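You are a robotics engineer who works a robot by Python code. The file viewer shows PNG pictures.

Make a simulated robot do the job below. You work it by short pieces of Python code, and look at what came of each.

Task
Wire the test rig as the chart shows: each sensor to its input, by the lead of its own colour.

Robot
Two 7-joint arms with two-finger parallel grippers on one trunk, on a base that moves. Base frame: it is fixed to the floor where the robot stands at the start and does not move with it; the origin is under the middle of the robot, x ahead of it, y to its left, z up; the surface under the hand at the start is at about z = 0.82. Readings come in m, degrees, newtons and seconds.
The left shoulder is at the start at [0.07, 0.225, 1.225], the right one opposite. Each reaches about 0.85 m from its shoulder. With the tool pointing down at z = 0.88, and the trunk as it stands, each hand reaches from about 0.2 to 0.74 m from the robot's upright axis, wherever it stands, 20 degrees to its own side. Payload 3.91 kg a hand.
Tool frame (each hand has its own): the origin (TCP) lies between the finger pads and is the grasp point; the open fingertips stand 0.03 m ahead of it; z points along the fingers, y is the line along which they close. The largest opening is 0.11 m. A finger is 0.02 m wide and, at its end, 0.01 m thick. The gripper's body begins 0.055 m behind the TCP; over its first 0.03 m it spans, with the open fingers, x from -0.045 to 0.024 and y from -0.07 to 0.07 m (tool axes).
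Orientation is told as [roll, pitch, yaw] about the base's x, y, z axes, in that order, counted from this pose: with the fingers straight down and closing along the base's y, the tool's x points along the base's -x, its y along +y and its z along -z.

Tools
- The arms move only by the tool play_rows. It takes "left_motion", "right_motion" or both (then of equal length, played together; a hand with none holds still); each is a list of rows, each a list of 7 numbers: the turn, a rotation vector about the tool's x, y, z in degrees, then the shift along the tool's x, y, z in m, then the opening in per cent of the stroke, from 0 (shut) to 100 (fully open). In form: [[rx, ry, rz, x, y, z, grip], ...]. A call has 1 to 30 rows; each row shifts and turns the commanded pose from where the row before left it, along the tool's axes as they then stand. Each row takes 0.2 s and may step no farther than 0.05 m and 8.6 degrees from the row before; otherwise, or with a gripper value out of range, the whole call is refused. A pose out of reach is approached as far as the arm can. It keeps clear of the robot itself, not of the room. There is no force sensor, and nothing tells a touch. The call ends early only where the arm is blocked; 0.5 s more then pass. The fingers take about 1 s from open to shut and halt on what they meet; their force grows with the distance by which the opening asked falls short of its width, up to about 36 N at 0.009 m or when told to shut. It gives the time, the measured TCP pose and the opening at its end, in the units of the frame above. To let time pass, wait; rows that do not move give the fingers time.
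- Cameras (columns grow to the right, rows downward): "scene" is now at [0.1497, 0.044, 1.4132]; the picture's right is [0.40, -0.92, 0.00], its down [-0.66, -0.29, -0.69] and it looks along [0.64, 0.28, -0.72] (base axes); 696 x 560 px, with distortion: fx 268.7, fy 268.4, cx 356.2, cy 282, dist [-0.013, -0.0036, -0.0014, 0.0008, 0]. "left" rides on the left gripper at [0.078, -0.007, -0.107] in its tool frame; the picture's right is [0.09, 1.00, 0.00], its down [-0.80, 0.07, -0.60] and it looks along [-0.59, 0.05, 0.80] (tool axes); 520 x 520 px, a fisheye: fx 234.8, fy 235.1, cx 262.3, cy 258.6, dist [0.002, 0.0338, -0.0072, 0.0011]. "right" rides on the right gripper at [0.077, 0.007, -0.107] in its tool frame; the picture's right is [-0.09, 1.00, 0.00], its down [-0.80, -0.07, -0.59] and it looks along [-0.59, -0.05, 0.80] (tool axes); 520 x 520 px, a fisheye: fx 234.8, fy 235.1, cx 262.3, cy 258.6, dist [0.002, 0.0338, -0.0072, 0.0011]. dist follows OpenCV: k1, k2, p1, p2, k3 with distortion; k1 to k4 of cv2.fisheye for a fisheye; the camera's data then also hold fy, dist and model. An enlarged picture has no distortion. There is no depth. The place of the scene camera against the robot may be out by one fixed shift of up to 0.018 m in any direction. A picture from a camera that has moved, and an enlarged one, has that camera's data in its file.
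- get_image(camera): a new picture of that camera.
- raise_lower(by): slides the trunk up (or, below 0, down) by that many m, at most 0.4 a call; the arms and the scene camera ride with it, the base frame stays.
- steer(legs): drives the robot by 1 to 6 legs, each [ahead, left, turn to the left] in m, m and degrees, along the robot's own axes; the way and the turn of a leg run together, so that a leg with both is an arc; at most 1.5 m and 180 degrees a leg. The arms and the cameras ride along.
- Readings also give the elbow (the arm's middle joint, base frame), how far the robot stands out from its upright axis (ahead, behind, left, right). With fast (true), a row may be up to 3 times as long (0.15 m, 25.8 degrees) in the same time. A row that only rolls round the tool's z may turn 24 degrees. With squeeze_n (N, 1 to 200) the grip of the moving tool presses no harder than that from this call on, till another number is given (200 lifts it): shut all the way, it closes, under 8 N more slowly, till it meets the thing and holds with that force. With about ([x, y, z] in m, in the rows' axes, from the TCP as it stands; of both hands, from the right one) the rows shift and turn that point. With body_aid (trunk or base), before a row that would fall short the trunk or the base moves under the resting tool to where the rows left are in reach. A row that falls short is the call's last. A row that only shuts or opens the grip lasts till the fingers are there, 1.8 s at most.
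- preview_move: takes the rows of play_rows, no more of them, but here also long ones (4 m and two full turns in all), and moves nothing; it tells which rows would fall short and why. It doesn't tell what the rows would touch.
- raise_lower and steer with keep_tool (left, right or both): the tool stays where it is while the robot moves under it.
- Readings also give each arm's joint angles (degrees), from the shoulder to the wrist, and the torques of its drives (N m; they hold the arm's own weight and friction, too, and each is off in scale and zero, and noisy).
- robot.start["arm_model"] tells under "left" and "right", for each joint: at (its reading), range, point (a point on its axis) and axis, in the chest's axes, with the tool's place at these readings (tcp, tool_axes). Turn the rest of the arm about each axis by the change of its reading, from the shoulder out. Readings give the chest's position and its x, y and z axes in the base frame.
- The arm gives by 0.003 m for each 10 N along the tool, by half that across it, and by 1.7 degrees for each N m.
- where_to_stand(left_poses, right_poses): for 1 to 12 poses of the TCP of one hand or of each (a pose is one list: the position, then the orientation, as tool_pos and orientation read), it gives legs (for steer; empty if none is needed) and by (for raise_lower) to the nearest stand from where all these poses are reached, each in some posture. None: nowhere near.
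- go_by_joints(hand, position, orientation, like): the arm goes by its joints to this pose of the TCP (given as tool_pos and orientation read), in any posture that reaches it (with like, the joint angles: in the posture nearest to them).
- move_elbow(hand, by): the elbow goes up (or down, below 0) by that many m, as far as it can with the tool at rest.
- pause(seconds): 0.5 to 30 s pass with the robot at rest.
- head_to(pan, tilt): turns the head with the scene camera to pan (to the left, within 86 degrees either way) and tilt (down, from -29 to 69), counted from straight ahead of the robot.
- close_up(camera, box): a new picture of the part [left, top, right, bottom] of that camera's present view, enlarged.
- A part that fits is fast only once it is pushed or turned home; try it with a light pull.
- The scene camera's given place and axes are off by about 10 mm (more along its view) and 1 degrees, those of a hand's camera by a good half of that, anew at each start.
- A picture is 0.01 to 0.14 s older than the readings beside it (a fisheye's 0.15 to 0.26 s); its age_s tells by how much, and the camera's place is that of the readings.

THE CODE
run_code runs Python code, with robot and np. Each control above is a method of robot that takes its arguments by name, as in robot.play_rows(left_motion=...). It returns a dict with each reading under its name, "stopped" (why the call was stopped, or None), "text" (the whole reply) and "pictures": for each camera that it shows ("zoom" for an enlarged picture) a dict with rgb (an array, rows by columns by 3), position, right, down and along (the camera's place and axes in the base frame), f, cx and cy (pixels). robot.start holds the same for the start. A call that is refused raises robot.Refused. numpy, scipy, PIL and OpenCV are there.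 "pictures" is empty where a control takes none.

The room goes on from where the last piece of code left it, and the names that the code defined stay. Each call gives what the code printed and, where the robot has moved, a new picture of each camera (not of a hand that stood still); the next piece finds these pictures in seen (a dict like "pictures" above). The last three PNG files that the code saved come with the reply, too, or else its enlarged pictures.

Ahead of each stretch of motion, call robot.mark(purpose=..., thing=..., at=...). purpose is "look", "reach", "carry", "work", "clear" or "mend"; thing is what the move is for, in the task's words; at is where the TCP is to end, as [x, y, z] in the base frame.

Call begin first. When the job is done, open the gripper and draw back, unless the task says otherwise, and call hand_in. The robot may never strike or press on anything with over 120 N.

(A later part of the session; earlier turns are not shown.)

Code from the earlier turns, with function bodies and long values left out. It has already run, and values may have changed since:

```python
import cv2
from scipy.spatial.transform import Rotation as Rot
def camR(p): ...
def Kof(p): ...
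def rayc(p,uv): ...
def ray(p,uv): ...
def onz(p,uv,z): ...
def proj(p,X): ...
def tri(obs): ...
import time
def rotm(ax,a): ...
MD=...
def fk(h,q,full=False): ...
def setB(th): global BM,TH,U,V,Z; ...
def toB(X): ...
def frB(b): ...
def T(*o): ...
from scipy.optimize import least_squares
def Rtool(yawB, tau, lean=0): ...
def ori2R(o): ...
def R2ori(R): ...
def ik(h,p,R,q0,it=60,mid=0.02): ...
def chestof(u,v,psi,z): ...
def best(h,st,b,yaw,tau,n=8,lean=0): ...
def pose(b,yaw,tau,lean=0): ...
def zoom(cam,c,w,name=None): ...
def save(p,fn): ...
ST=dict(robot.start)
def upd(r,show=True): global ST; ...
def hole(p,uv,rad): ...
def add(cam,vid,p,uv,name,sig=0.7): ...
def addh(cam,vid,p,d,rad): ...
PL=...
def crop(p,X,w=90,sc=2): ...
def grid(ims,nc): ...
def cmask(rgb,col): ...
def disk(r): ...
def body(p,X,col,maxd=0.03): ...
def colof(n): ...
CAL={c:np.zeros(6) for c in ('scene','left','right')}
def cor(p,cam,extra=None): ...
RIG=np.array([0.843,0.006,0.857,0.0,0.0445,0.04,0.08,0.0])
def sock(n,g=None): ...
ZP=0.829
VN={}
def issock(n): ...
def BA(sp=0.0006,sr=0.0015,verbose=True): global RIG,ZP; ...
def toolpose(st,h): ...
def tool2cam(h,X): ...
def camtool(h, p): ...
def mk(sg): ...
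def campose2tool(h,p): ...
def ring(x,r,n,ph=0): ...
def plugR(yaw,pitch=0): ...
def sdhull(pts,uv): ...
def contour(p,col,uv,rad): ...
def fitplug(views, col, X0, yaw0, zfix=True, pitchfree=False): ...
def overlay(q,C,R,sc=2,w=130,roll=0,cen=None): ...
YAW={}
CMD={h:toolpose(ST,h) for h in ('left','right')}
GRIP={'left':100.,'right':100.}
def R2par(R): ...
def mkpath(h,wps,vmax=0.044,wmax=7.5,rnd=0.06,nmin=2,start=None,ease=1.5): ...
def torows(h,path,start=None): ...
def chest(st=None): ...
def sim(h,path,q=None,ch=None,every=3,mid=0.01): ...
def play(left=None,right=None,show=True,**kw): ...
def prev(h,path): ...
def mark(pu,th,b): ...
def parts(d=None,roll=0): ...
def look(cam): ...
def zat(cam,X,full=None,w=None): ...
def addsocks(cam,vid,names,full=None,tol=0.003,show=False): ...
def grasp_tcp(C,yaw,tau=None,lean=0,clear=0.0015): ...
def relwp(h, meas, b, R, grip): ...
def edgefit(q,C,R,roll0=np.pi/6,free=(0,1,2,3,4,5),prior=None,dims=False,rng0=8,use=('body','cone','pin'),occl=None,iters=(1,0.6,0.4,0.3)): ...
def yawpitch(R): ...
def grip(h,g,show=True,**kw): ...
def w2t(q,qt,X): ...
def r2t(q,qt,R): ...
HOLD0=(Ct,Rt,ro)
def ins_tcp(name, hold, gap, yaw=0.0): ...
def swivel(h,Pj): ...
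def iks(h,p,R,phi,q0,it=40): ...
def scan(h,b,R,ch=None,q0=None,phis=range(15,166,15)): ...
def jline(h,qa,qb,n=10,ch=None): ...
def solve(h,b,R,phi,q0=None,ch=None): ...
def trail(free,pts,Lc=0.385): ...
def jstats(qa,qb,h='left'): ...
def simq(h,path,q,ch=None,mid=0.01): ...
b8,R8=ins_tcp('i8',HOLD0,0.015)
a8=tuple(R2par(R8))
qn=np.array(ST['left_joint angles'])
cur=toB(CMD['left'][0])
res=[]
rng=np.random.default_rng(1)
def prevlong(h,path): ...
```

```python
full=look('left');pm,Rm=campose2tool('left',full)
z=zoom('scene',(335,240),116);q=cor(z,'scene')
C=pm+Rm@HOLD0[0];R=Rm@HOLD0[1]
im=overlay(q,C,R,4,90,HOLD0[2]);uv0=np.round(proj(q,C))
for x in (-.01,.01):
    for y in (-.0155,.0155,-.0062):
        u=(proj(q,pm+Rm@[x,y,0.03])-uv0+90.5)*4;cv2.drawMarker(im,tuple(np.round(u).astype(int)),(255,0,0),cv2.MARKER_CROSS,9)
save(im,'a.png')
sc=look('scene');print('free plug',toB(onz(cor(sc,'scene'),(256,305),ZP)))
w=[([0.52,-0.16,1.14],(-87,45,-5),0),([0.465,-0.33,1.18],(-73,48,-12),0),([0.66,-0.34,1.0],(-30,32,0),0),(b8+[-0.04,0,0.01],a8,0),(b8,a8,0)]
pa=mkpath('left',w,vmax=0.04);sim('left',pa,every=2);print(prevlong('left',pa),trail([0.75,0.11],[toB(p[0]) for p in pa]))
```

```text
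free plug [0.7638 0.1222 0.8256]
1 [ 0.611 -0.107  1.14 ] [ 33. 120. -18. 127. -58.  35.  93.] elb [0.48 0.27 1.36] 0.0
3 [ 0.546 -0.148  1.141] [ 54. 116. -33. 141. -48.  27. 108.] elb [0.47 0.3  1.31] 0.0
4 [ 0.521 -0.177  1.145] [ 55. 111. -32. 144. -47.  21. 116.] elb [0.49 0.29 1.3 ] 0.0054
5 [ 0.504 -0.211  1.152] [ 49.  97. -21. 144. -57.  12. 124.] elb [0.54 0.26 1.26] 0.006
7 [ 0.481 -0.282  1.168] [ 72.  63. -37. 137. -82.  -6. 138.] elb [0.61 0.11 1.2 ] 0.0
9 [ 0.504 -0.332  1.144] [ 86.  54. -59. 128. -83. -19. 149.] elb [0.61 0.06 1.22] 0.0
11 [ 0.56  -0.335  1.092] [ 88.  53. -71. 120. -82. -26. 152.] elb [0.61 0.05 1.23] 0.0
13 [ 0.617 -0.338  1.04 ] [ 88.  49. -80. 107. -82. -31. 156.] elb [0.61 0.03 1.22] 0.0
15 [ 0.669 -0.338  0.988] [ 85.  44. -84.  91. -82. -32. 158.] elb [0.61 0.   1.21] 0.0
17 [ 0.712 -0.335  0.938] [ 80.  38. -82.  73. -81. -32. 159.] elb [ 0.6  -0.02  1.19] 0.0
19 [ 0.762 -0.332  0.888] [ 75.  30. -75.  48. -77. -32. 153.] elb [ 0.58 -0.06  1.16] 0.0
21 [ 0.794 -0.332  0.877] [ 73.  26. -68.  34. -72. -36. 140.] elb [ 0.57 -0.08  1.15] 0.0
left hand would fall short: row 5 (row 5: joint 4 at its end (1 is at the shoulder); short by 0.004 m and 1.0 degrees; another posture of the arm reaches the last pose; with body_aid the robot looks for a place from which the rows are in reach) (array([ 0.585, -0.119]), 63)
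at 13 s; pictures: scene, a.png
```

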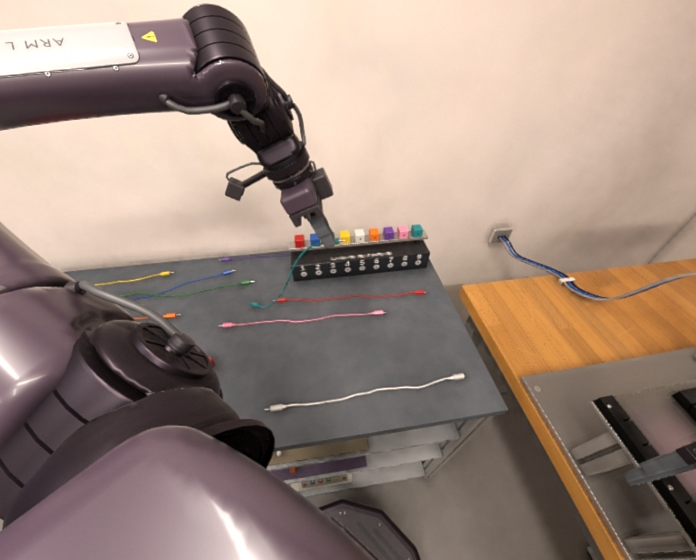

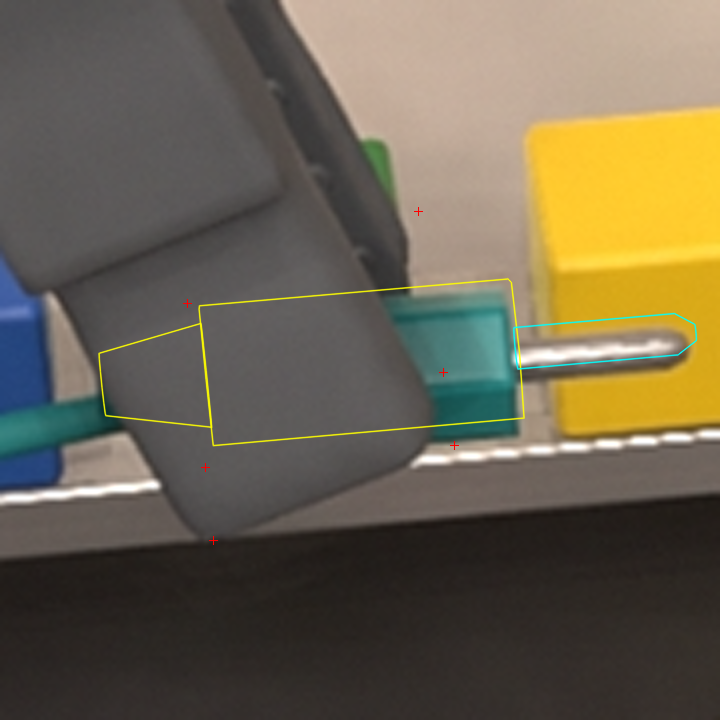

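```python
w[0]=([0.535,-0.17,1.14],(-87,45,-5),0);w[1]=([0.47,-0.34,1.18],(-73,48,-12),0)
pa=mkpath('left',w,vmax=0.04);t=prevlong('left',pa);print(t)
if 'every row' in t:
    mark('carry','teal lead, plug to input 8',b8)
    r=play(left=pa)
    time.sleep(0.6);z=zoom('scene',(370,300),200);z=zoom('left',(256,228),87)
```

```text
every row is in reach
t 18.8 stopped None
  left B [ 0.7956 -0.3319  0.8773] ori [  0.2    -19.7      0.2154] w 0.0104 q [82.6, 27.1, -96.7, 40.3, -70.0, -14.8, 154.5] elb [ 0.5806 -0.0788  1.188 ]
  robot B [ 0.099  -0.0283] -51.2 chest z 1.2265
   left meas-cmd mm [ 1.8 -0.1  0.2] deg [ 0.19 -0.05 -0.4 ]
at 19 s; pictures: scene, left, 163_zoom.png, 164_zoom.png
```

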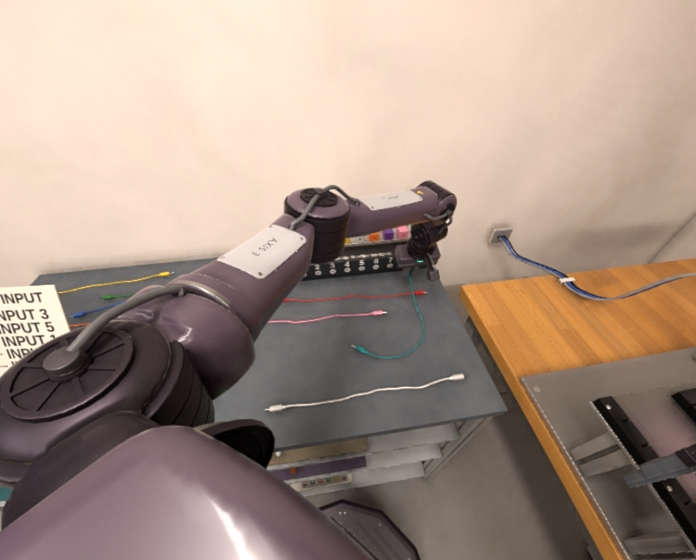

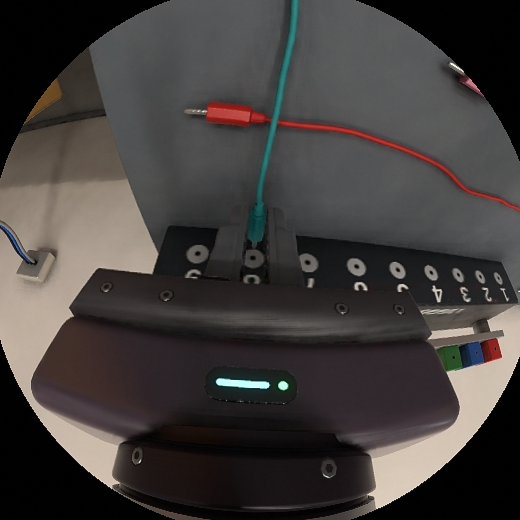

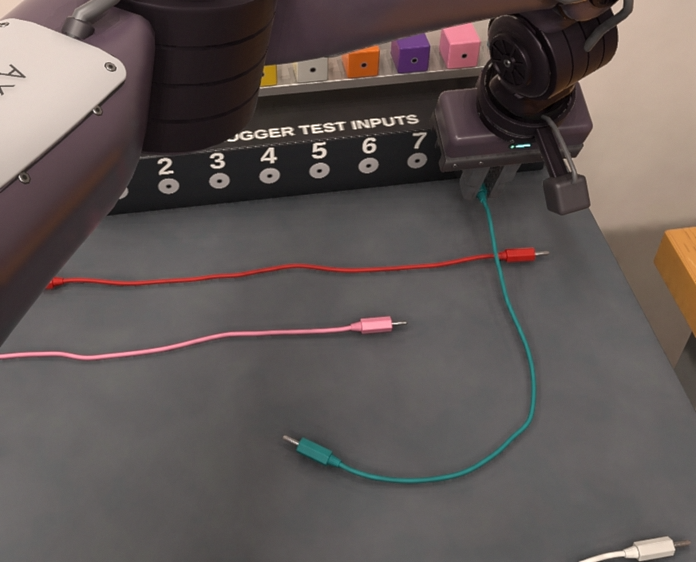

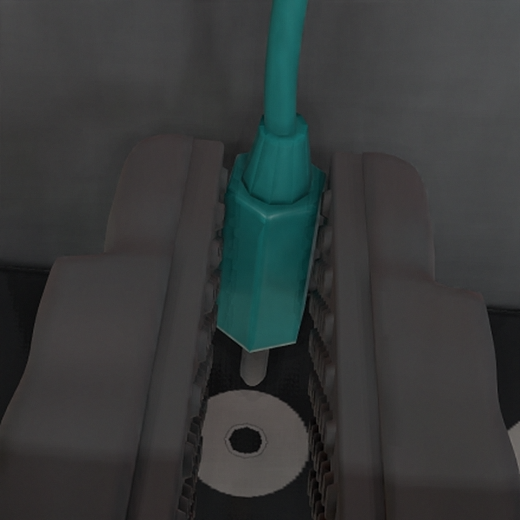

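```python
full=look('left');addsocks('left','l6',['i%d'%k for k in range(1,10)],full,tol=0.004)
r=BA(sp=0.0008);print(VN['l6'])
def vcor(p,cam,vid): return cor(p,cam,CAL[cam]+VN[vid])
def truetool(h,full,vid):
    q=vcor(full,h,vid);qt=camtool(h,full)
    R=camR(q)@camR(qt).T;return q['position']-R@qt['position'],R
pm,Rm=truetool('left',full,'l6');print('tool',toB(pm),R2par(Rm),'cmd',toB(CMD['left'][0]))
z=zoom('left',(256,228),87,'l6_hold');qt=camtool('left',z)
Ct,Rt,ro,inf=edgefit(qt,HOLD0[0],HOLD0[1],np.radians(20),prior=[.002,.001,.0001,.3,.002,.03],rng0=5)
print(Ct,Rt[:,0],np.degrees(ro),inf['med'],inf['npin'],'tip',Ct+Rt[:,0]*0.026, 'was',HOLD0[0]+HOLD0[1][:,0]*0.026)
tip=pm+Rm@(Ct+Rt[:,0]*0.026);print('tip-socket mm',toB(tip-sock('i8'))*1000,yawpitch(Rm@Rt))
im=overlay(qt,Ct,Rt,3,170,ro);save(im,'a.png')
```

```text
l6 [('i2', array([0.6, 3.4])), ('i3', array([0.3, 3.9])), ('i4', array([-0.5,  4.7])), ('i5', array([-1.2,  5. ])), ('i6', array([-2.3,  6. ])), ('i7', array([-3.2,  6.2])), ('i8', array([-4.1,  6.4])), ('i9', array([-4.6,  5.3]))]
scene [ 0.5824 -0.5619 -0.3078] [6.1928 7.1814 5.0183] sd [0.14 0.11 0.09] [1.5 2.  1.3]
left [-0.15   -0.216  -0.5173] [3.9669 5.8505 3.3006] sd [0.07 0.08 0.08] [0.3 0.3 0.6]
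right [-0.489  -0.3619 -0.5896] [-0.3342 -5.5613 -2.563 ] sd [0.12 0.14 0.11] [1.3 1.4 1.5]
RIG [ 0.8478 -0.017   0.8497  0.0019  0.045   0.0399  0.082  -0.    ] sd [0.0005 0.0005 0.0006 0.0017 0.0001 0.0002 0.0002 0.0001]
ZP 0.8256832038321555 0.0007449582200691789 rms 0.7030667880131205
big [('s0', 'greenR', array([-4.9,  0.3])), ('s0', 'purpleL', array([-4.5,  0.4])), ('r0', 'whiteR', array([ 3.6, -0.9])), ('s1', 'orangeR', array([-5.9,  0.9]))]
[ 0.0005 -0.0001 -0.0007  0.0003 -0.0007  0.0004]
tool [ 0.7952 -0.3318  0.8766] [ 0.5218 19.7841  0.1291] cmd [ 0.7938 -0.3318  0.8771]
[-0.0035 -0.0002  0.0305] [-0.9417 -0.0201  0.3359] 29.353591221342523 0.5281163696686354 24 tip [-0.028  -0.0007  0.0392] was [-0.028  -0.0005  0.0392]
tip-socket mm [-13.5321  -0.1397  -0.5529] (np.float64(-0.6317586383707067), np.float64(0.1498149740772136))
at 19 s; pictures: a.png
```

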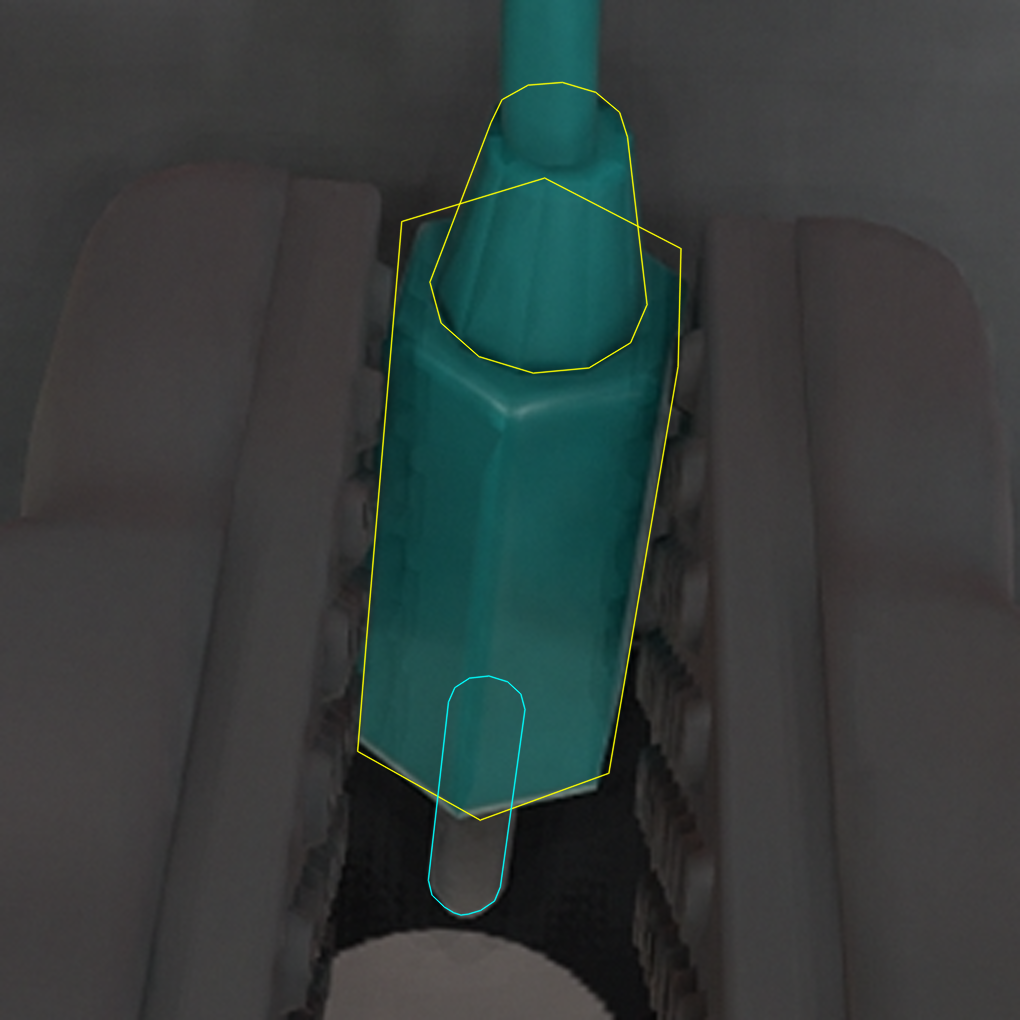

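```python
def locate(h,names,tol=0.004,verbose=True):
    full=look(h);q=cor(full,h);ob=[]
    for n in names:
        X=sock(n);uv=proj(q,X)
        if np.linalg.norm(uv-260)>232 or uv[1]>300: continue
        z=zat(h,X,full);qz=cor(z,h);u=proj(qz,X);sc=qz['f']/((X-qz['position'])@qz['along'])
        hh=hole(z,u,max(9,sc*0.0055))
        if hh is None or np.linalg.norm(hh-u)>tol*sc: continue
        ob.append((n,z,hh))
    def f(x,raw=False):
        r=np.concatenate([proj(cor(z,h,CAL[h]+x),sock(n))-hh for n,z,hh in ob]) if ob else np.zeros(0)
        return r if raw else np.r_[r/0.6,x[:3]/0.001,x[3:]/0.0012]
    o=least_squares(f,np.zeros(6),loss='cauchy',f_scale=3,x_scale=0.001)
    q=cor(full,h,CAL[h]+o.x);qt=camtool(h,full);R=camR(q)@camR(qt).T
    if verbose: print('locate',[n for n,_,_ in ob],'res',abs(f(o.x,True)).reshape(-1,2).max(1).round(1) if ob else None,'corr',(o.x*1000).round(1))
    global LOC;LOC=dict(x=o.x,ob=ob,full=full)
    return q['position']-R@qt['position'],R
INS=['i%d'%k for k in range(1,10)];SNS=['s%d'%k for k in range(1,10)]
def tipoff(h,name,hold,meas):
    pm,Rm=meas;tip=pm+Rm@(hold[0]+hold[1][:,0]*0.026);d=toB(tip-sock(name))
    print(name,'tip-socket mm',(d*1000).round(2),'axis yaw,pitch',np.round(yawpitch(Rm@hold[1]),2),'meas-cmd',(toB(pm-CMD[h][0])*1000).round(1));return d
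def shift(h,d,n=3,g=None,show=True,**kw):
    p,R=CMD[h];t=np.arange(1,n+1)/n
    return play(**{h:[(p+frB(d)*s,R,GRIP[h] if g is None else g) for s in t]},show=show,**kw)
HOLD=HOLD0
mark('work','teal plug into input 8',ins_tcp('i8',HOLD,-0.014)[0])
d=tipoff('left','i8',HOLD,(pm,Rm))
r=shift('left',-d+[-0.002,0,0],3);print(r['left_joint torques'])
time.sleep(0.6);m=locate('left',INS);d=tipoff('left','i8',HOLD,m)
save(crop(camtool('left',zoom('left',(256,232),60)),HOLD[0]+HOLD[1][:,0]*0.018,200,2),'a.png')
```

```text
i8 tip-socket mm [-13.55   0.06  -0.56] axis yaw,pitch [-0.07  0.14] meas-cmd [ 1.5 -0.  -0.6]
t 20.4 stopped None
  left B [ 0.8051 -0.3311  0.8777] ori [  0.2    -19.7      0.2154] w 0.0104 q [82.6, 25.5, -97.0, 35.8, -69.3, -13.4, 151.8] elb [ 0.5757 -0.0866  1.1878]
  robot B [ 0.099  -0.0283] -51.2 chest z 1.2265
   left meas-cmd mm [-0.2  0.8 -0. ] deg [ 0.19 -0.05 -0.4 ]
[20.21, 1.61, 4.44, -0.78, 0.24, -0.37, 0.08]
locate ['i2', 'i3', 'i4', 'i5', 'i6', 'i7', 'i8', 'i9'] res [0.1 0.1 0.3 0.2 0.1 0.7 1.4 0.9] corr [-0.  -0.  -1.8 -1.   0.6  1.5]
i8 tip-socket mm [-2.42 -0.52  0.39] axis yaw,pitch [-0.15  0.13] meas-cmd [ 1.1 -0.5 -0.2]
at 20 s; pictures: scene, left, a.png
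```

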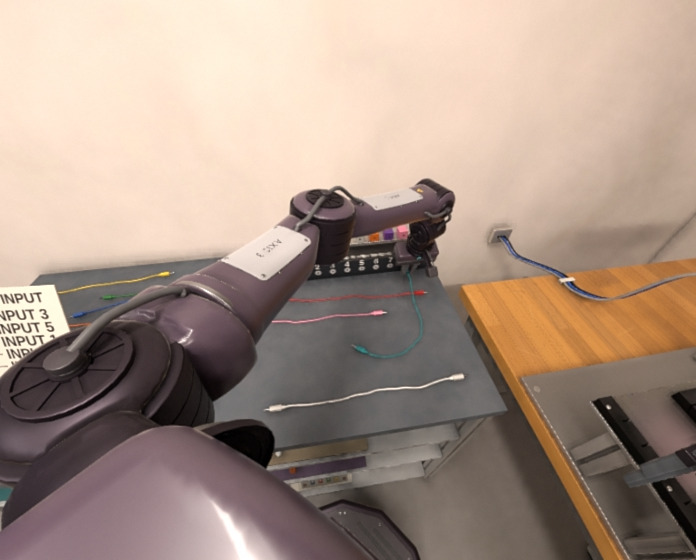

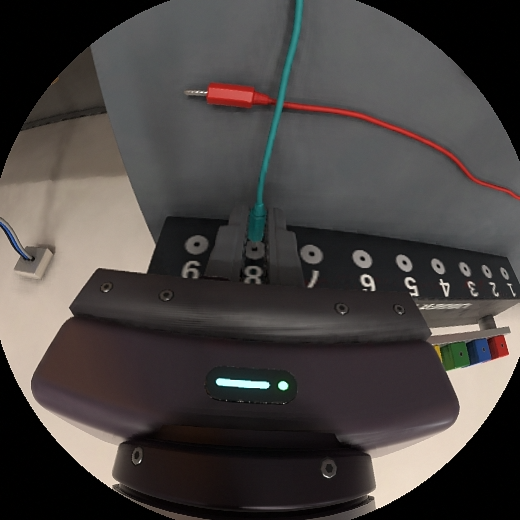

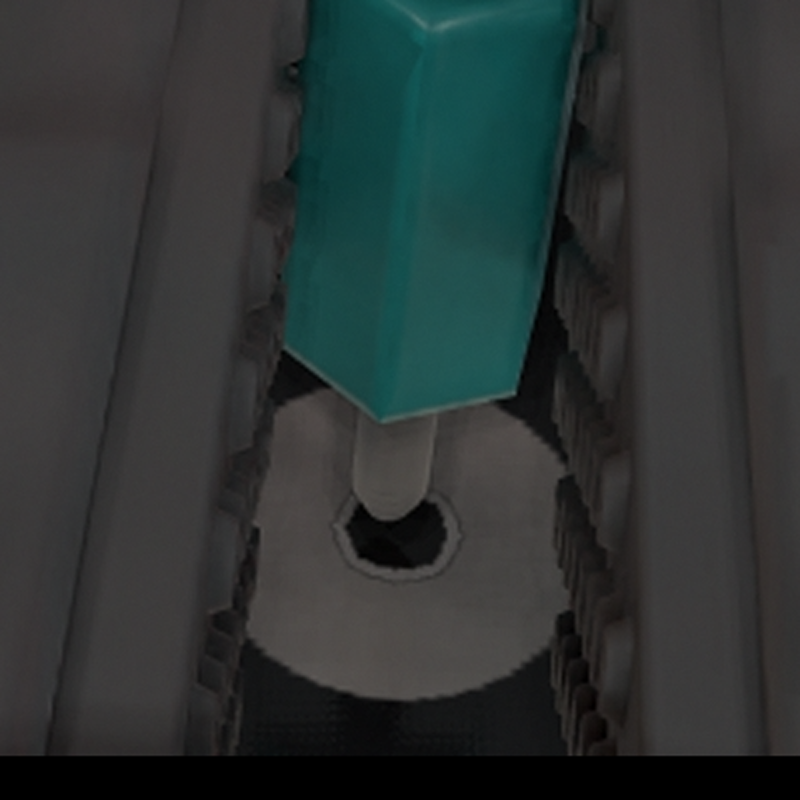

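```python
def pushpath(h,d,over,n=5):
    p,R=CMD[h];lat=frB([0,-d[1],-d[2]]);a=plugR(RIG[3])[:,0];L=-d[0]+0.014+over
    return [(p+lat+a*(s*L),R,GRIP[h]) for s in np.r_[0.08,np.linspace(0.3,1,n-1)]]
def closeview(h,hold,w=70):
    z=zoom(h,proj(camtool(h,LOC['full']),hold[0]+hold[1][:,0]*0.008),w+20);return z
r=play(left=pushpath('left',d,0.0));print(r['left_joint torques'])
time.sleep(0.6);m=locate('left',INS);d=tipoff('left','i8',HOLD,m)
z=closeview('left',HOLD);qt=camtool('left',z);save(overlay(qt,HOLD[0],HOLD[1],2,220,HOLD[2]),'a.png');save(zoom('scene',(412,268),116),'b.png')
```

```text
t 21.8 stopped None
  left B [ 0.8157 -0.3317  0.8783] ori [  0.4    -19.       0.8154] w 0.0104 q [82.2, 20.3, -97.8, 24.0, -68.7, -9.6, 146.3] elb [ 0.5625 -0.1069  1.1847]
  robot B [ 0.0989 -0.0283] -51.2 chest z 1.2271
   left meas-cmd mm [-6.1 -0.4  1. ] deg [0.37 0.65 0.26]
[22.53, 4.05, 1.64, -2.81, 2.46, -1.33, -0.05]
locate ['i3', 'i4', 'i5', 'i6', 'i7', 'i8', 'i9'] res [ 0.2  0.3  0.   0.4  0.1 11.1  0.5] corr [ 0.   0.2 -1.5  1.6  0.3  0. ]
i8 tip-socket mm [ 8.41 -0.01  0.2 ] axis yaw,pitch [ 0.27 -0.66] meas-cmd [-4.1 -0.9  0.6]
at 22 s; pictures: scene, left, a.png, b.png
```

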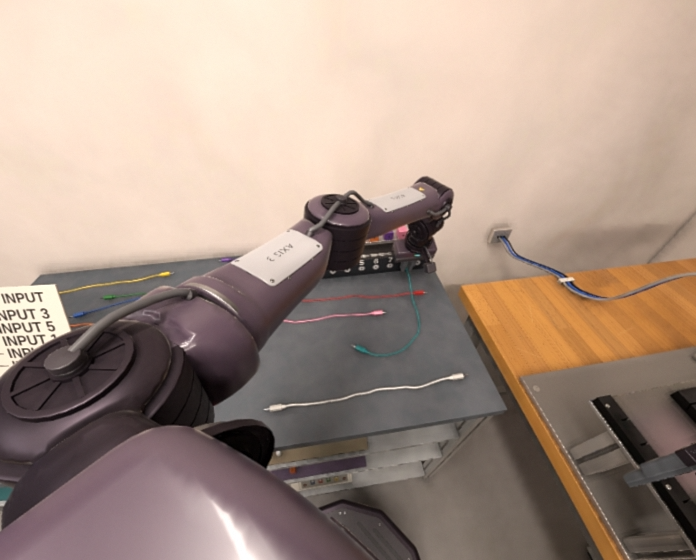

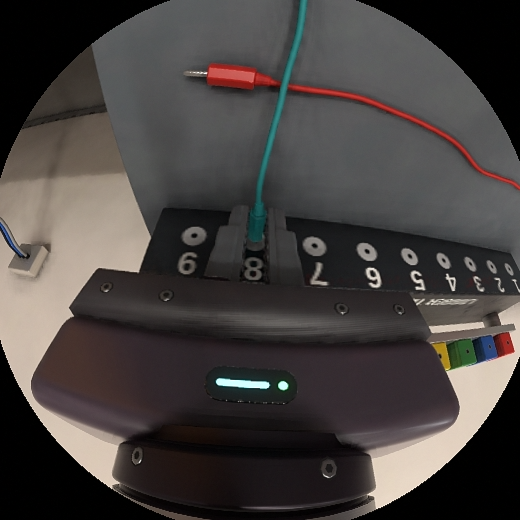

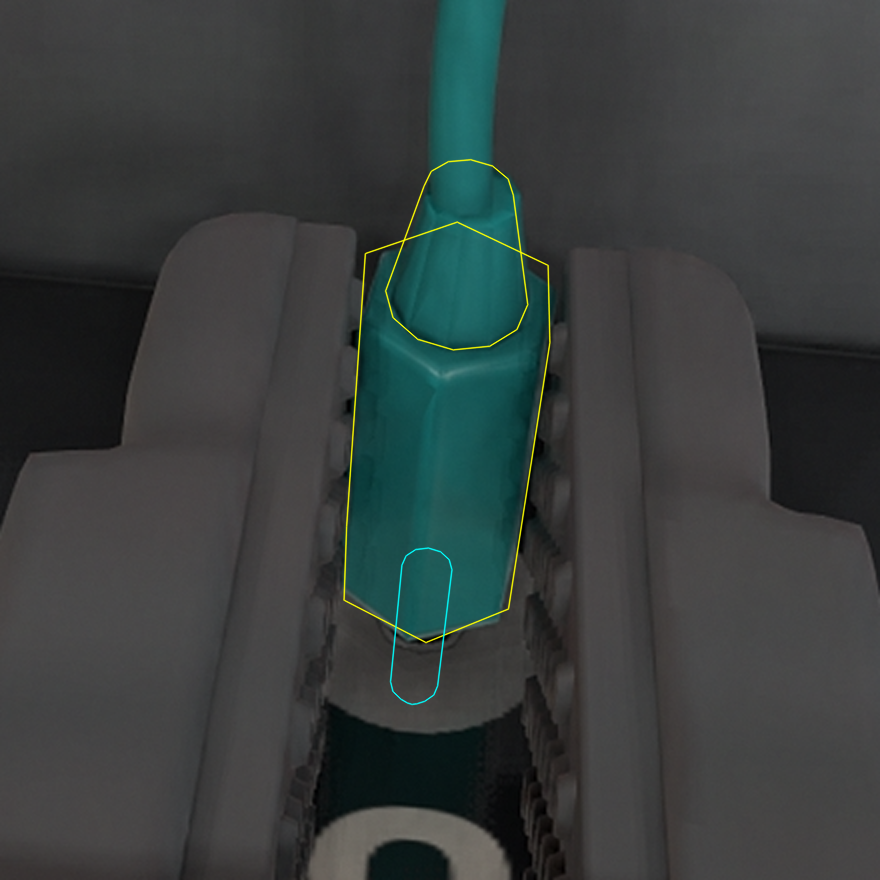

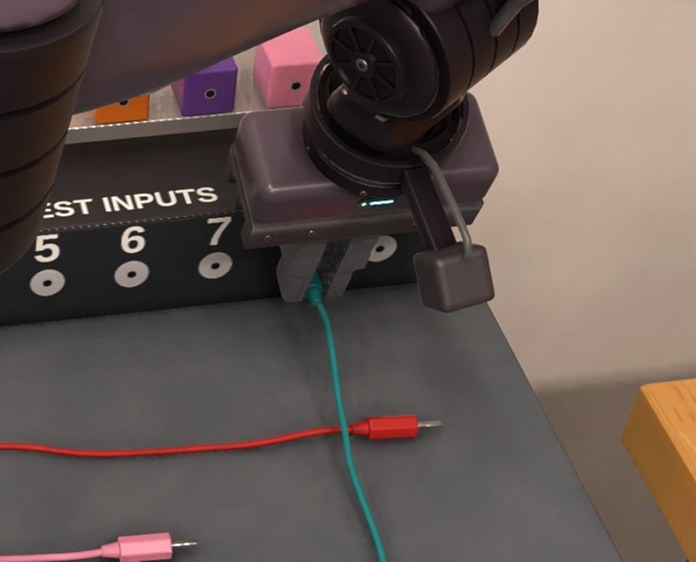

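```python
def force(h,tq0,tq1=None):
    q=np.array(ST[h+'_joint angles']);c_,Rc=chest();p,R,Pj,A=fk(h,q,True);pp=p+R@[-0.01,0,0.033]
    J=np.cross(A,pp-Pj)@Rc.T@BM.T   # 7x3, bench axes
    dt=np.array(ST[h+'_joint torques'] if tq1 is None else tq1)-tq0;w=1/np.array([1,1,.6,.6,.15,.15,.1])
    return np.linalg.lstsq(J*w[:,None],dt*w,rcond=None)[0].round(1)
TQ0=np.array([20.21,1.61,4.44,-0.78,0.24,-0.37,0.08]);print('F',force('left',TQ0))
r=shift('left',[0.004,0,0],2);print('F',force('left',TQ0),r['left_joint torques'])
time.sleep(0.6);m=locate('left',[n for n in INS if n!='i8']);d=tipoff('left','i8',HOLD,m)
z=closeview('left',HOLD);qt=camtool('left',z);save(overlay(qt,HOLD[0],HOLD[1],2,220,HOLD[2]),'a.png')
```

```text
F [10.5 -3.3 -3.7]
t 22.5 stopped None
  left B [ 0.8228 -0.3317  0.8777] ori [  0.5    -19.2      0.6154] w 0.0104 q [82.0, 18.6, -98.2, 20.2, -68.2, -8.5, 144.5] elb [ 0.5549 -0.1145  1.1823]
  robot B [ 0.0989 -0.0283] -51.2 chest z 1.2271
   left meas-cmd mm [-3.  -0.4  0.4] deg [0.47 0.45 0.1 ]
F [10.8 -3.  -4.5] [21.94, 4.14, 1.11, -2.58, 2.45, -1.32, 0.04]
locate ['i3', 'i4', 'i5', 'i6', 'i7', 'i9'] res [0.3 0.2 0.2 0.3 0.1 0.1] corr [ 0.2 -0.4  0.   0.9 -1.3 -0.9]
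i8 tip-socket mm [12.27 -0.12  0.23] axis yaw,pitch [ 0.28 -0.48] meas-cmd [-4.4 -1.   0.5]
at 22 s; pictures: scene, left, a.png
```

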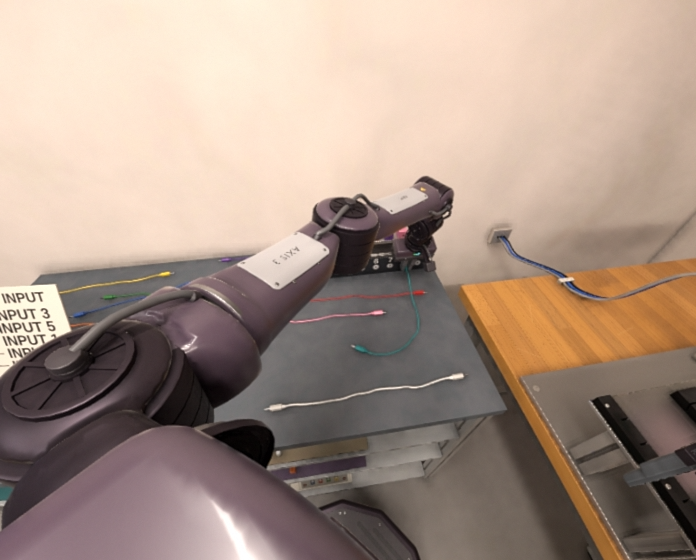

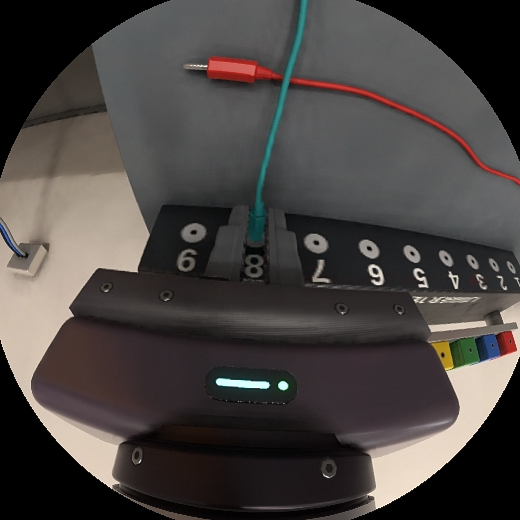

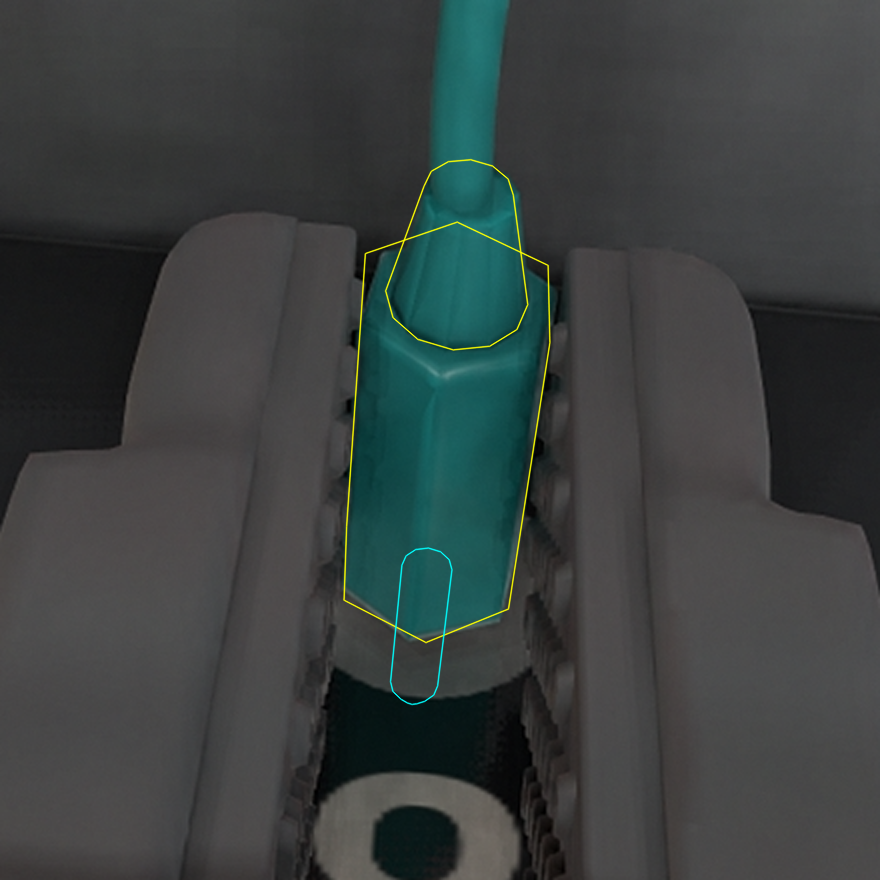

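```python
p,R=CMD['left']
print(prev('left',[(p+frB([s,0,0]),R,0) for s in (0.002,0.004,0.005,0.006)]))
r=shift('left',[0.004,0,0],2);print('F',force('left',TQ0),r['left_joint torques'])
time.sleep(0.6);m=locate('left',[n for n in INS if n!='i8']);d=tipoff('left','i8',HOLD,m)
z=closeview('left',HOLD);qt=camtool('left',z);save(overlay(qt,HOLD[0],HOLD[1],2,220,HOLD[2]),'a.png')
```

```text
every row is in reach
t 23.2 stopped None
  left B [ 0.8231 -0.3317  0.8777] ori [  0.5    -18.7      0.4154] w 0.0104 q [81.7, 16.5, -98.6, 15.7, -68.2, -6.8, 142.4] elb [ 0.5485 -0.1223  1.1812]
  robot B [ 0.0989 -0.0283] -51.2 chest z 1.2251
   left meas-cmd mm [-6.7 -0.4  0.4] deg [ 0.46  0.95 -0.1 ]
F [17.7 -4.3 -5.7] [23.25, 6.45, -0.26, -4.18, 3.94, -2.05, -0.01]
locate ['i3', 'i4', 'i5', 'i6', 'i7', 'i9'] res [0.1 0.2 0.3 0.2 0.4 0.1] corr [-0.1 -0.2  0.1 -0.3  1.1 -0.1]
i8 tip-socket mm [13.89 -0.18  0.04] axis yaw,pitch [ 0.16 -0.99] meas-cmd [-6.5 -1.   0.6]
at 23 s; pictures: scene, a.png
```

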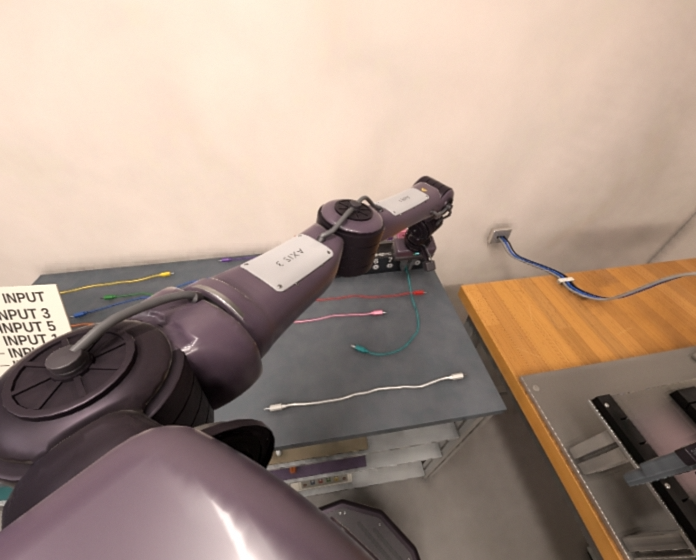

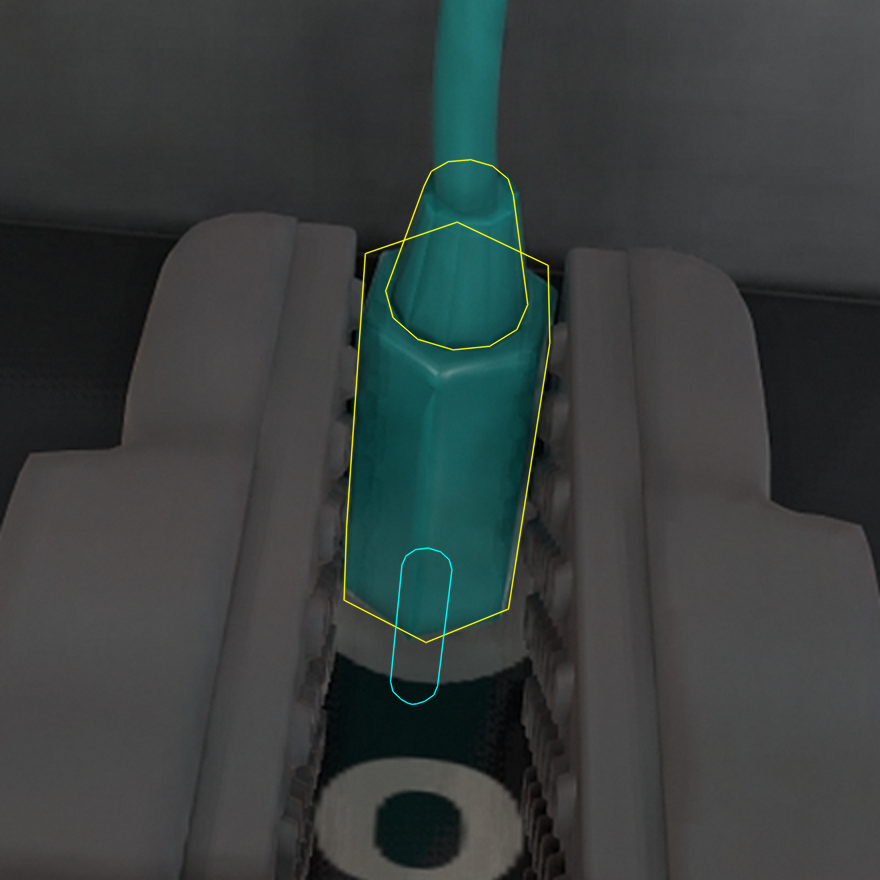

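```python
r=shift('left',[-0.0096,0,0],3);print('F',force('left',TQ0),r['left_joint torques'])
time.sleep(0.6);m=locate('left',[n for n in INS if n!='i8']);d=tipoff('left','i8',HOLD,m)
z=closeview('left',HOLD);qt=camtool('left',z);save(overlay(qt,HOLD[0],HOLD[1],2,220,HOLD[2]),'a.png')
```

```text
t 24.1 stopped None
  left B [ 0.8214 -0.3318  0.8766] ori [  0.     -19.8      0.6154] w 0.0105 q [82.3, 22.3, -97.2, 27.5, -68.2, -11.2, 147.3] elb [ 0.5674 -0.0989  1.185 ]
  robot B [ 0.0993 -0.0284] -51.2 chest z 1.2266
   left meas-cmd mm [ 1.3 -0.5 -0.7] deg [ 0.   -0.15 -0.07]
F [-2.7  2.4  1.7] [20.42, 1.42, 3.46, -0.65, -0.65, -0.31, 0.13]
locate ['i3', 'i4', 'i5', 'i6', 'i7', 'i9'] res [0.2 0.2 0.1 0.2 0.4 0.3] corr [ 0.   0.9 -1.2  0.1 -0.2  0.9]
i8 tip-socket mm [13.78 -0.17  0.14] axis yaw,pitch [0.15 0.13] meas-cmd [ 2.4 -0.8 -0.1]
at 24 s; pictures: scene, right, a.png
```

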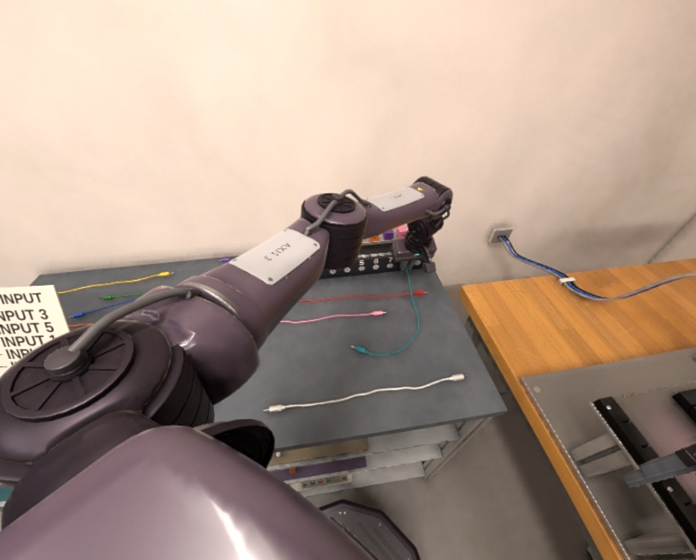

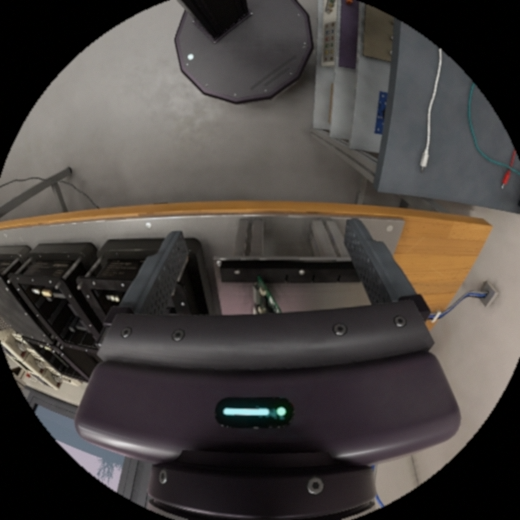

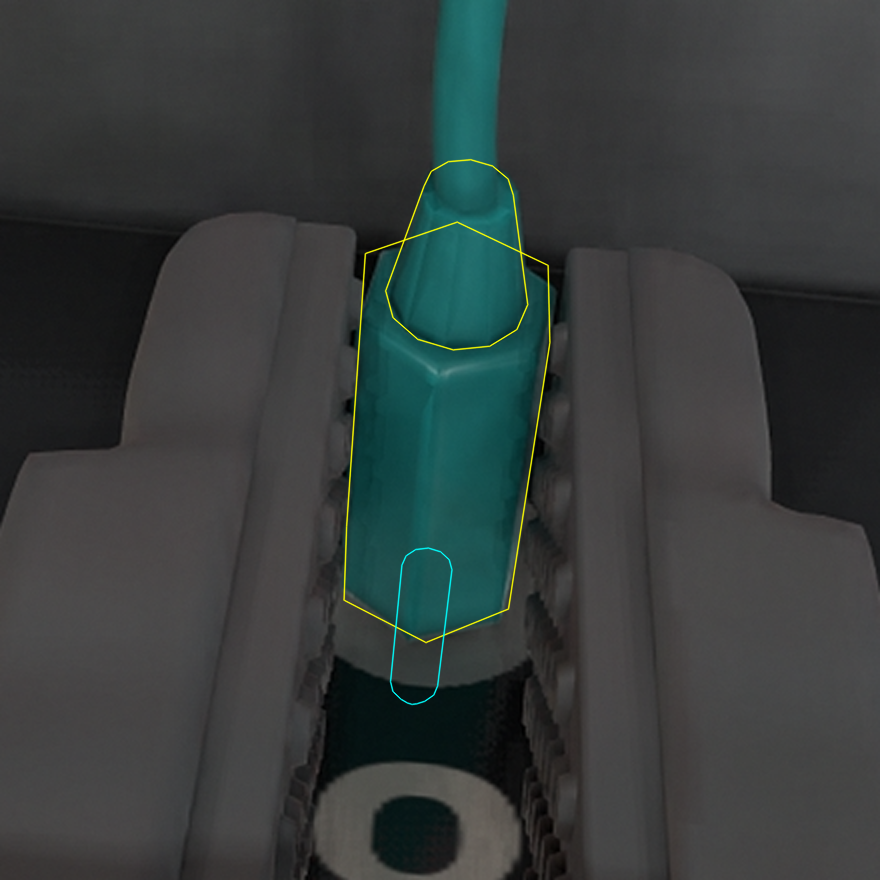

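```python
def ik(h,p,R,q0,it=60,mid=0.02):
    m=MD[h];q=np.array(q0,float);lo,hi=m['rng'].T
    for k in range(it):
        pp,RR,Pj,A=fk(h,q,True)
        e=np.r_[p-pp,0.3*Rot.from_matrix(R@RR.T).as_rotvec()]
        J=np.r_[np.cross(A,pp-Pj).T,0.3*A.T]
        dq=np.degrees(J.T@np.linalg.solve(J@J.T+1e-4*np.eye(6),e))
        g=(np.maximum(0,1-(q-lo)/18)-np.maximum(0,1-(hi-q)/18))*mid*400*(k<it-6)
        dq+=(np.eye(7)-np.linalg.pinv(J)@J)@g
        dq*=min(1,20/max(1e-9,abs(dq).max()))
        q=np.clip(q+dq,lo,hi)
    pp,RR,Pj,A=fk(h,q,True)
    return q,np.linalg.norm(p-pp)+0.3*np.linalg.norm(Rot.from_matrix(R@RR.T).as_rotvec()),Pj
gR,RR_=grasp_tcp(frB(PL['redL']+[ZP]),YAW['redL'])
for dz in (0.075,0.12,0.16):
    c_,Rc=chest();ch=(c_+[0,0,dz],Rc);st=(CMD['left'][0]+[0,0,dz],CMD['left'][1])
    pa=mkpath('left',[([0.76,-0.2,1.0],(30,20,0),30),(gR+[0,0,0.12],(YAW['redL'],20,0),30),(gR+[0,0,0.0],(YAW['redL'],20,0),30)],start=st)
    print('dz',dz);q=sim('left',pa,ch=ch,every=4)
    scan('left',gR,RR_,ch=ch,q0=[10,30,30,80,0,-100,90],phis=(200,180,160,140,120))
```

```text
dz 0.075
3 [ 0.778 -0.237  0.986] [ 76.  43. -77.  62. -84. -31. 172.] elb [0.61 0.   1.25] 0.0537
4 [ 0.768 -0.205  0.993] [ 70.  46. -65.  67. -84. -38. 172.] elb [0.61 0.02 1.23] 0.1312
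5 [ 0.764 -0.173  0.995] [ 63.  47. -51.  70. -84. -46. 172.] elb [0.6  0.04 1.21] 0.1979
6 [ 0.763 -0.142  0.993] [ 50.  37. -14.  63. -84. -74. 172.] elb [0.58 0.01 1.16] 0.2455
7 [ 0.765 -0.111  0.99 ] [  26.    9.   33.   88.  -59. -115.  121.] elb [ 0.45 -0.02  1.04] 0.046
8 [ 0.767 -0.079  0.986] [  21.   13.   30.   92.  -44. -115.  116.] elb [0.45 0.01 1.04] 0.0244
9 [ 0.769 -0.048  0.983] [  17.   16.   31.   93.  -34. -115.  114.] elb [0.45 0.04 1.03] 0.0192
10 [ 0.77  -0.017  0.979] [  14.   18.   32.   94.  -27. -115.  113.] elb [0.45 0.06 1.03] 0.0177
11 [0.772 0.014 0.968] [  11.   20.   34.   93.  -22. -115.  113.] elb [0.45 0.08 1.03] 0.0088
15 [0.773 0.039 0.853] [  4.  22.  30.  79. -17. -99. 119.] elb [0.44 0.1  1.03] 0.0
  phi 200 [  38.   18.   75.   43. -115. -147.  185.] marg -32.0 j 6 elb [ 0.51 -0.01  1.08] 
  phi 180 [  30.   21.   57.   48. -109. -126.  189.] marg -25.0 j 5 elb [0.51 0.02 1.07] 
  phi 160 [  19.   27.   40.   59.  -92. -102.  182.] marg -10.0 j 7 elb [0.51 0.06 1.07] FAIL
  phi 140 [  22.   36.   23.   51. -105.  -89.  204.] marg -32.0 j 7 elb [0.52 0.09 1.09] 
  phi 120 [ 20.  45.   5.  55. -99. -69. 207.] marg -35.0 j 7 elb [0.54 0.12 1.11] 
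dz 0.12
3 [ 0.778 -0.237  0.999] [ 71.  42. -72.  59. -84. -34. 172.] elb [0.6  0.   1.27] 0.0256
4 [ 0.768 -0.205  0.998] [ 60.  44. -54.  63. -84. -46. 172.] elb [0.6  0.02 1.24] 0.084
5 [ 0.764 -0.173  0.996] [ 43.  28.  -1.  58. -84. -87. 172.] elb [ 0.55 -0.01  1.17] 0.1681
7 [ 0.765 -0.111  0.99 ] [  23.   12.   30.   83.  -61. -113.  128.] elb [0.45 0.   1.08] 0.0
11 [0.772 0.014 0.968] [  11.   18.   37.   87.  -38. -111.  127.] elb [0.44 0.07 1.07] 0.0
15 [0.773 0.039 0.853] [  6.  25.  29.  70. -32. -92. 135.] elb [0.45 0.11 1.08] 0.0
  phi 200 [  44.   24.   99.   15. -126. -178.  191.] marg -63.0 j 6 elb [0.53 0.   1.15] FAIL
  phi 180 [  43.   25.   98.   12. -126. -178.  192.] marg -63.0 j 6 elb [0.54 0.01 1.15] FAIL
  phi 160 [  42.   27.   97.    8. -126. -178.  194.] marg -63.0 j 6 elb [0.54 0.02 1.15] FAIL
  phi 140 [  42.   30.   96.    8. -126. -179.  197.] marg -64.0 j 6 elb [0.55 0.03 1.16] FAIL
  phi 120 [  42.   32.   95.    8. -126. -179.  200.] marg -64.0 j 6 elb [0.55 0.04 1.16] FAIL
dz 0.16
3 [ 0.778 -0.237  1.011] [ 68.  41. -73.  57. -81. -35. 172.] elb [ 0.6 -0.   1.3] 0.012
4 [ 0.768 -0.205  1.003] [ 55.  42. -51.  61. -84. -49. 172.] elb [0.59 0.02 1.26] 0.0396
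5 [ 0.764 -0.173  0.998] [ 37.  28.  -2.  59. -84. -85. 172.] elb [0.54 0.01 1.19] 0.1123
7 [ 0.765 -0.111  0.99 ] [  21.   16.   25.   77.  -66. -106.  138.] elb [0.46 0.02 1.13] 0.0
11 [0.772 0.014 0.968] [  11.   19.   37.   79.  -50. -106.  139.] elb [0.45 0.07 1.12] 0.0
15 [0.773 0.039 0.853] [  8.  29.  22.  59. -40. -83. 147.] elb [0.47 0.11 1.13] 0.0
  phi 200 [  42.   22.   93.   13. -127. -173.  195.] marg -58.0 j 6 elb [ 0.53 -0.    1.18] FAIL
  phi 180 [  41.   23.   92.   11. -126. -173.  196.] marg -58.0 j 6 elb [0.53 0.01 1.18] FAIL
  phi 160 [  41.   25.   91.    9. -125. -173.  197.] marg -58.0 j 6 elb [0.53 0.01 1.18] FAIL
  phi 140 [  40.   27.   90.    8. -125. -173.  200.] marg -58.0 j 6 elb [0.54 0.02 1.19] FAIL
  phi 120 [  40.   28.   88.    8. -125. -173.  203.] marg -58.0 j 6 elb [0.54 0.03 1.19] FAIL
at 24 s; pictures: none, as the robot has not moved
```

```python
OPEN=27
def leave(h,up=0.06,g=OPEN):
    b=toB(CMD[h][0]);return (b+[-0.004,0,up],tuple(R2par(CMD[h][1])),g)
def go(h,wps,**kw):
    pa=mkpath(h,wps,**{k:v for k,v in kw.items() if k in('vmax','rnd','wmax','ease')})
    t=prevlong(h,pa)
    if 'every row' not in t: print('NOT PLAYED',t);sim(h,pa);return None
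    return play(**{h:pa})
mark('clear','teal plug in input 8',toB(CMD['left'][0])+[0,0,0.06])
r=grip('left',OPEN,False)
n='pinkR';C=frB(PL[n]+[ZP]);g,R=grasp_tcp(C,YAW[n]);a=(YAW[n],20,0)
mark('reach','pink lead, first plug',g)
r=go('left',[leave('left',0.07),(g+[0.02,-0.02,0.085],(YAW[n]+10,20,0),OPEN),(g+[0,0,0.05],a,OPEN)],rnd=0.03)
time.sleep(0.6);z=zoom('scene',(405,280),116);z=zat('left',C)
```

```text
t 29.4 stopped None
  left B [ 0.6892 -0.2036  0.9033] ori [  0.     -19.9    -92.4846] w 0.0295 q [86.2, 72.9, -99.2, 97.8, -58.3, 2.8, 73.3] elb [0.599  0.154  1.2185]
  robot B [ 0.099  -0.0283] -51.2 chest z 1.2282
   left meas-cmd mm [ 0.7 -1.8  0.5] deg [ 0.1  -0.   -0.17]
at 29 s; pictures: scene, left, 234_zoom.png, 236_zoom.png
```

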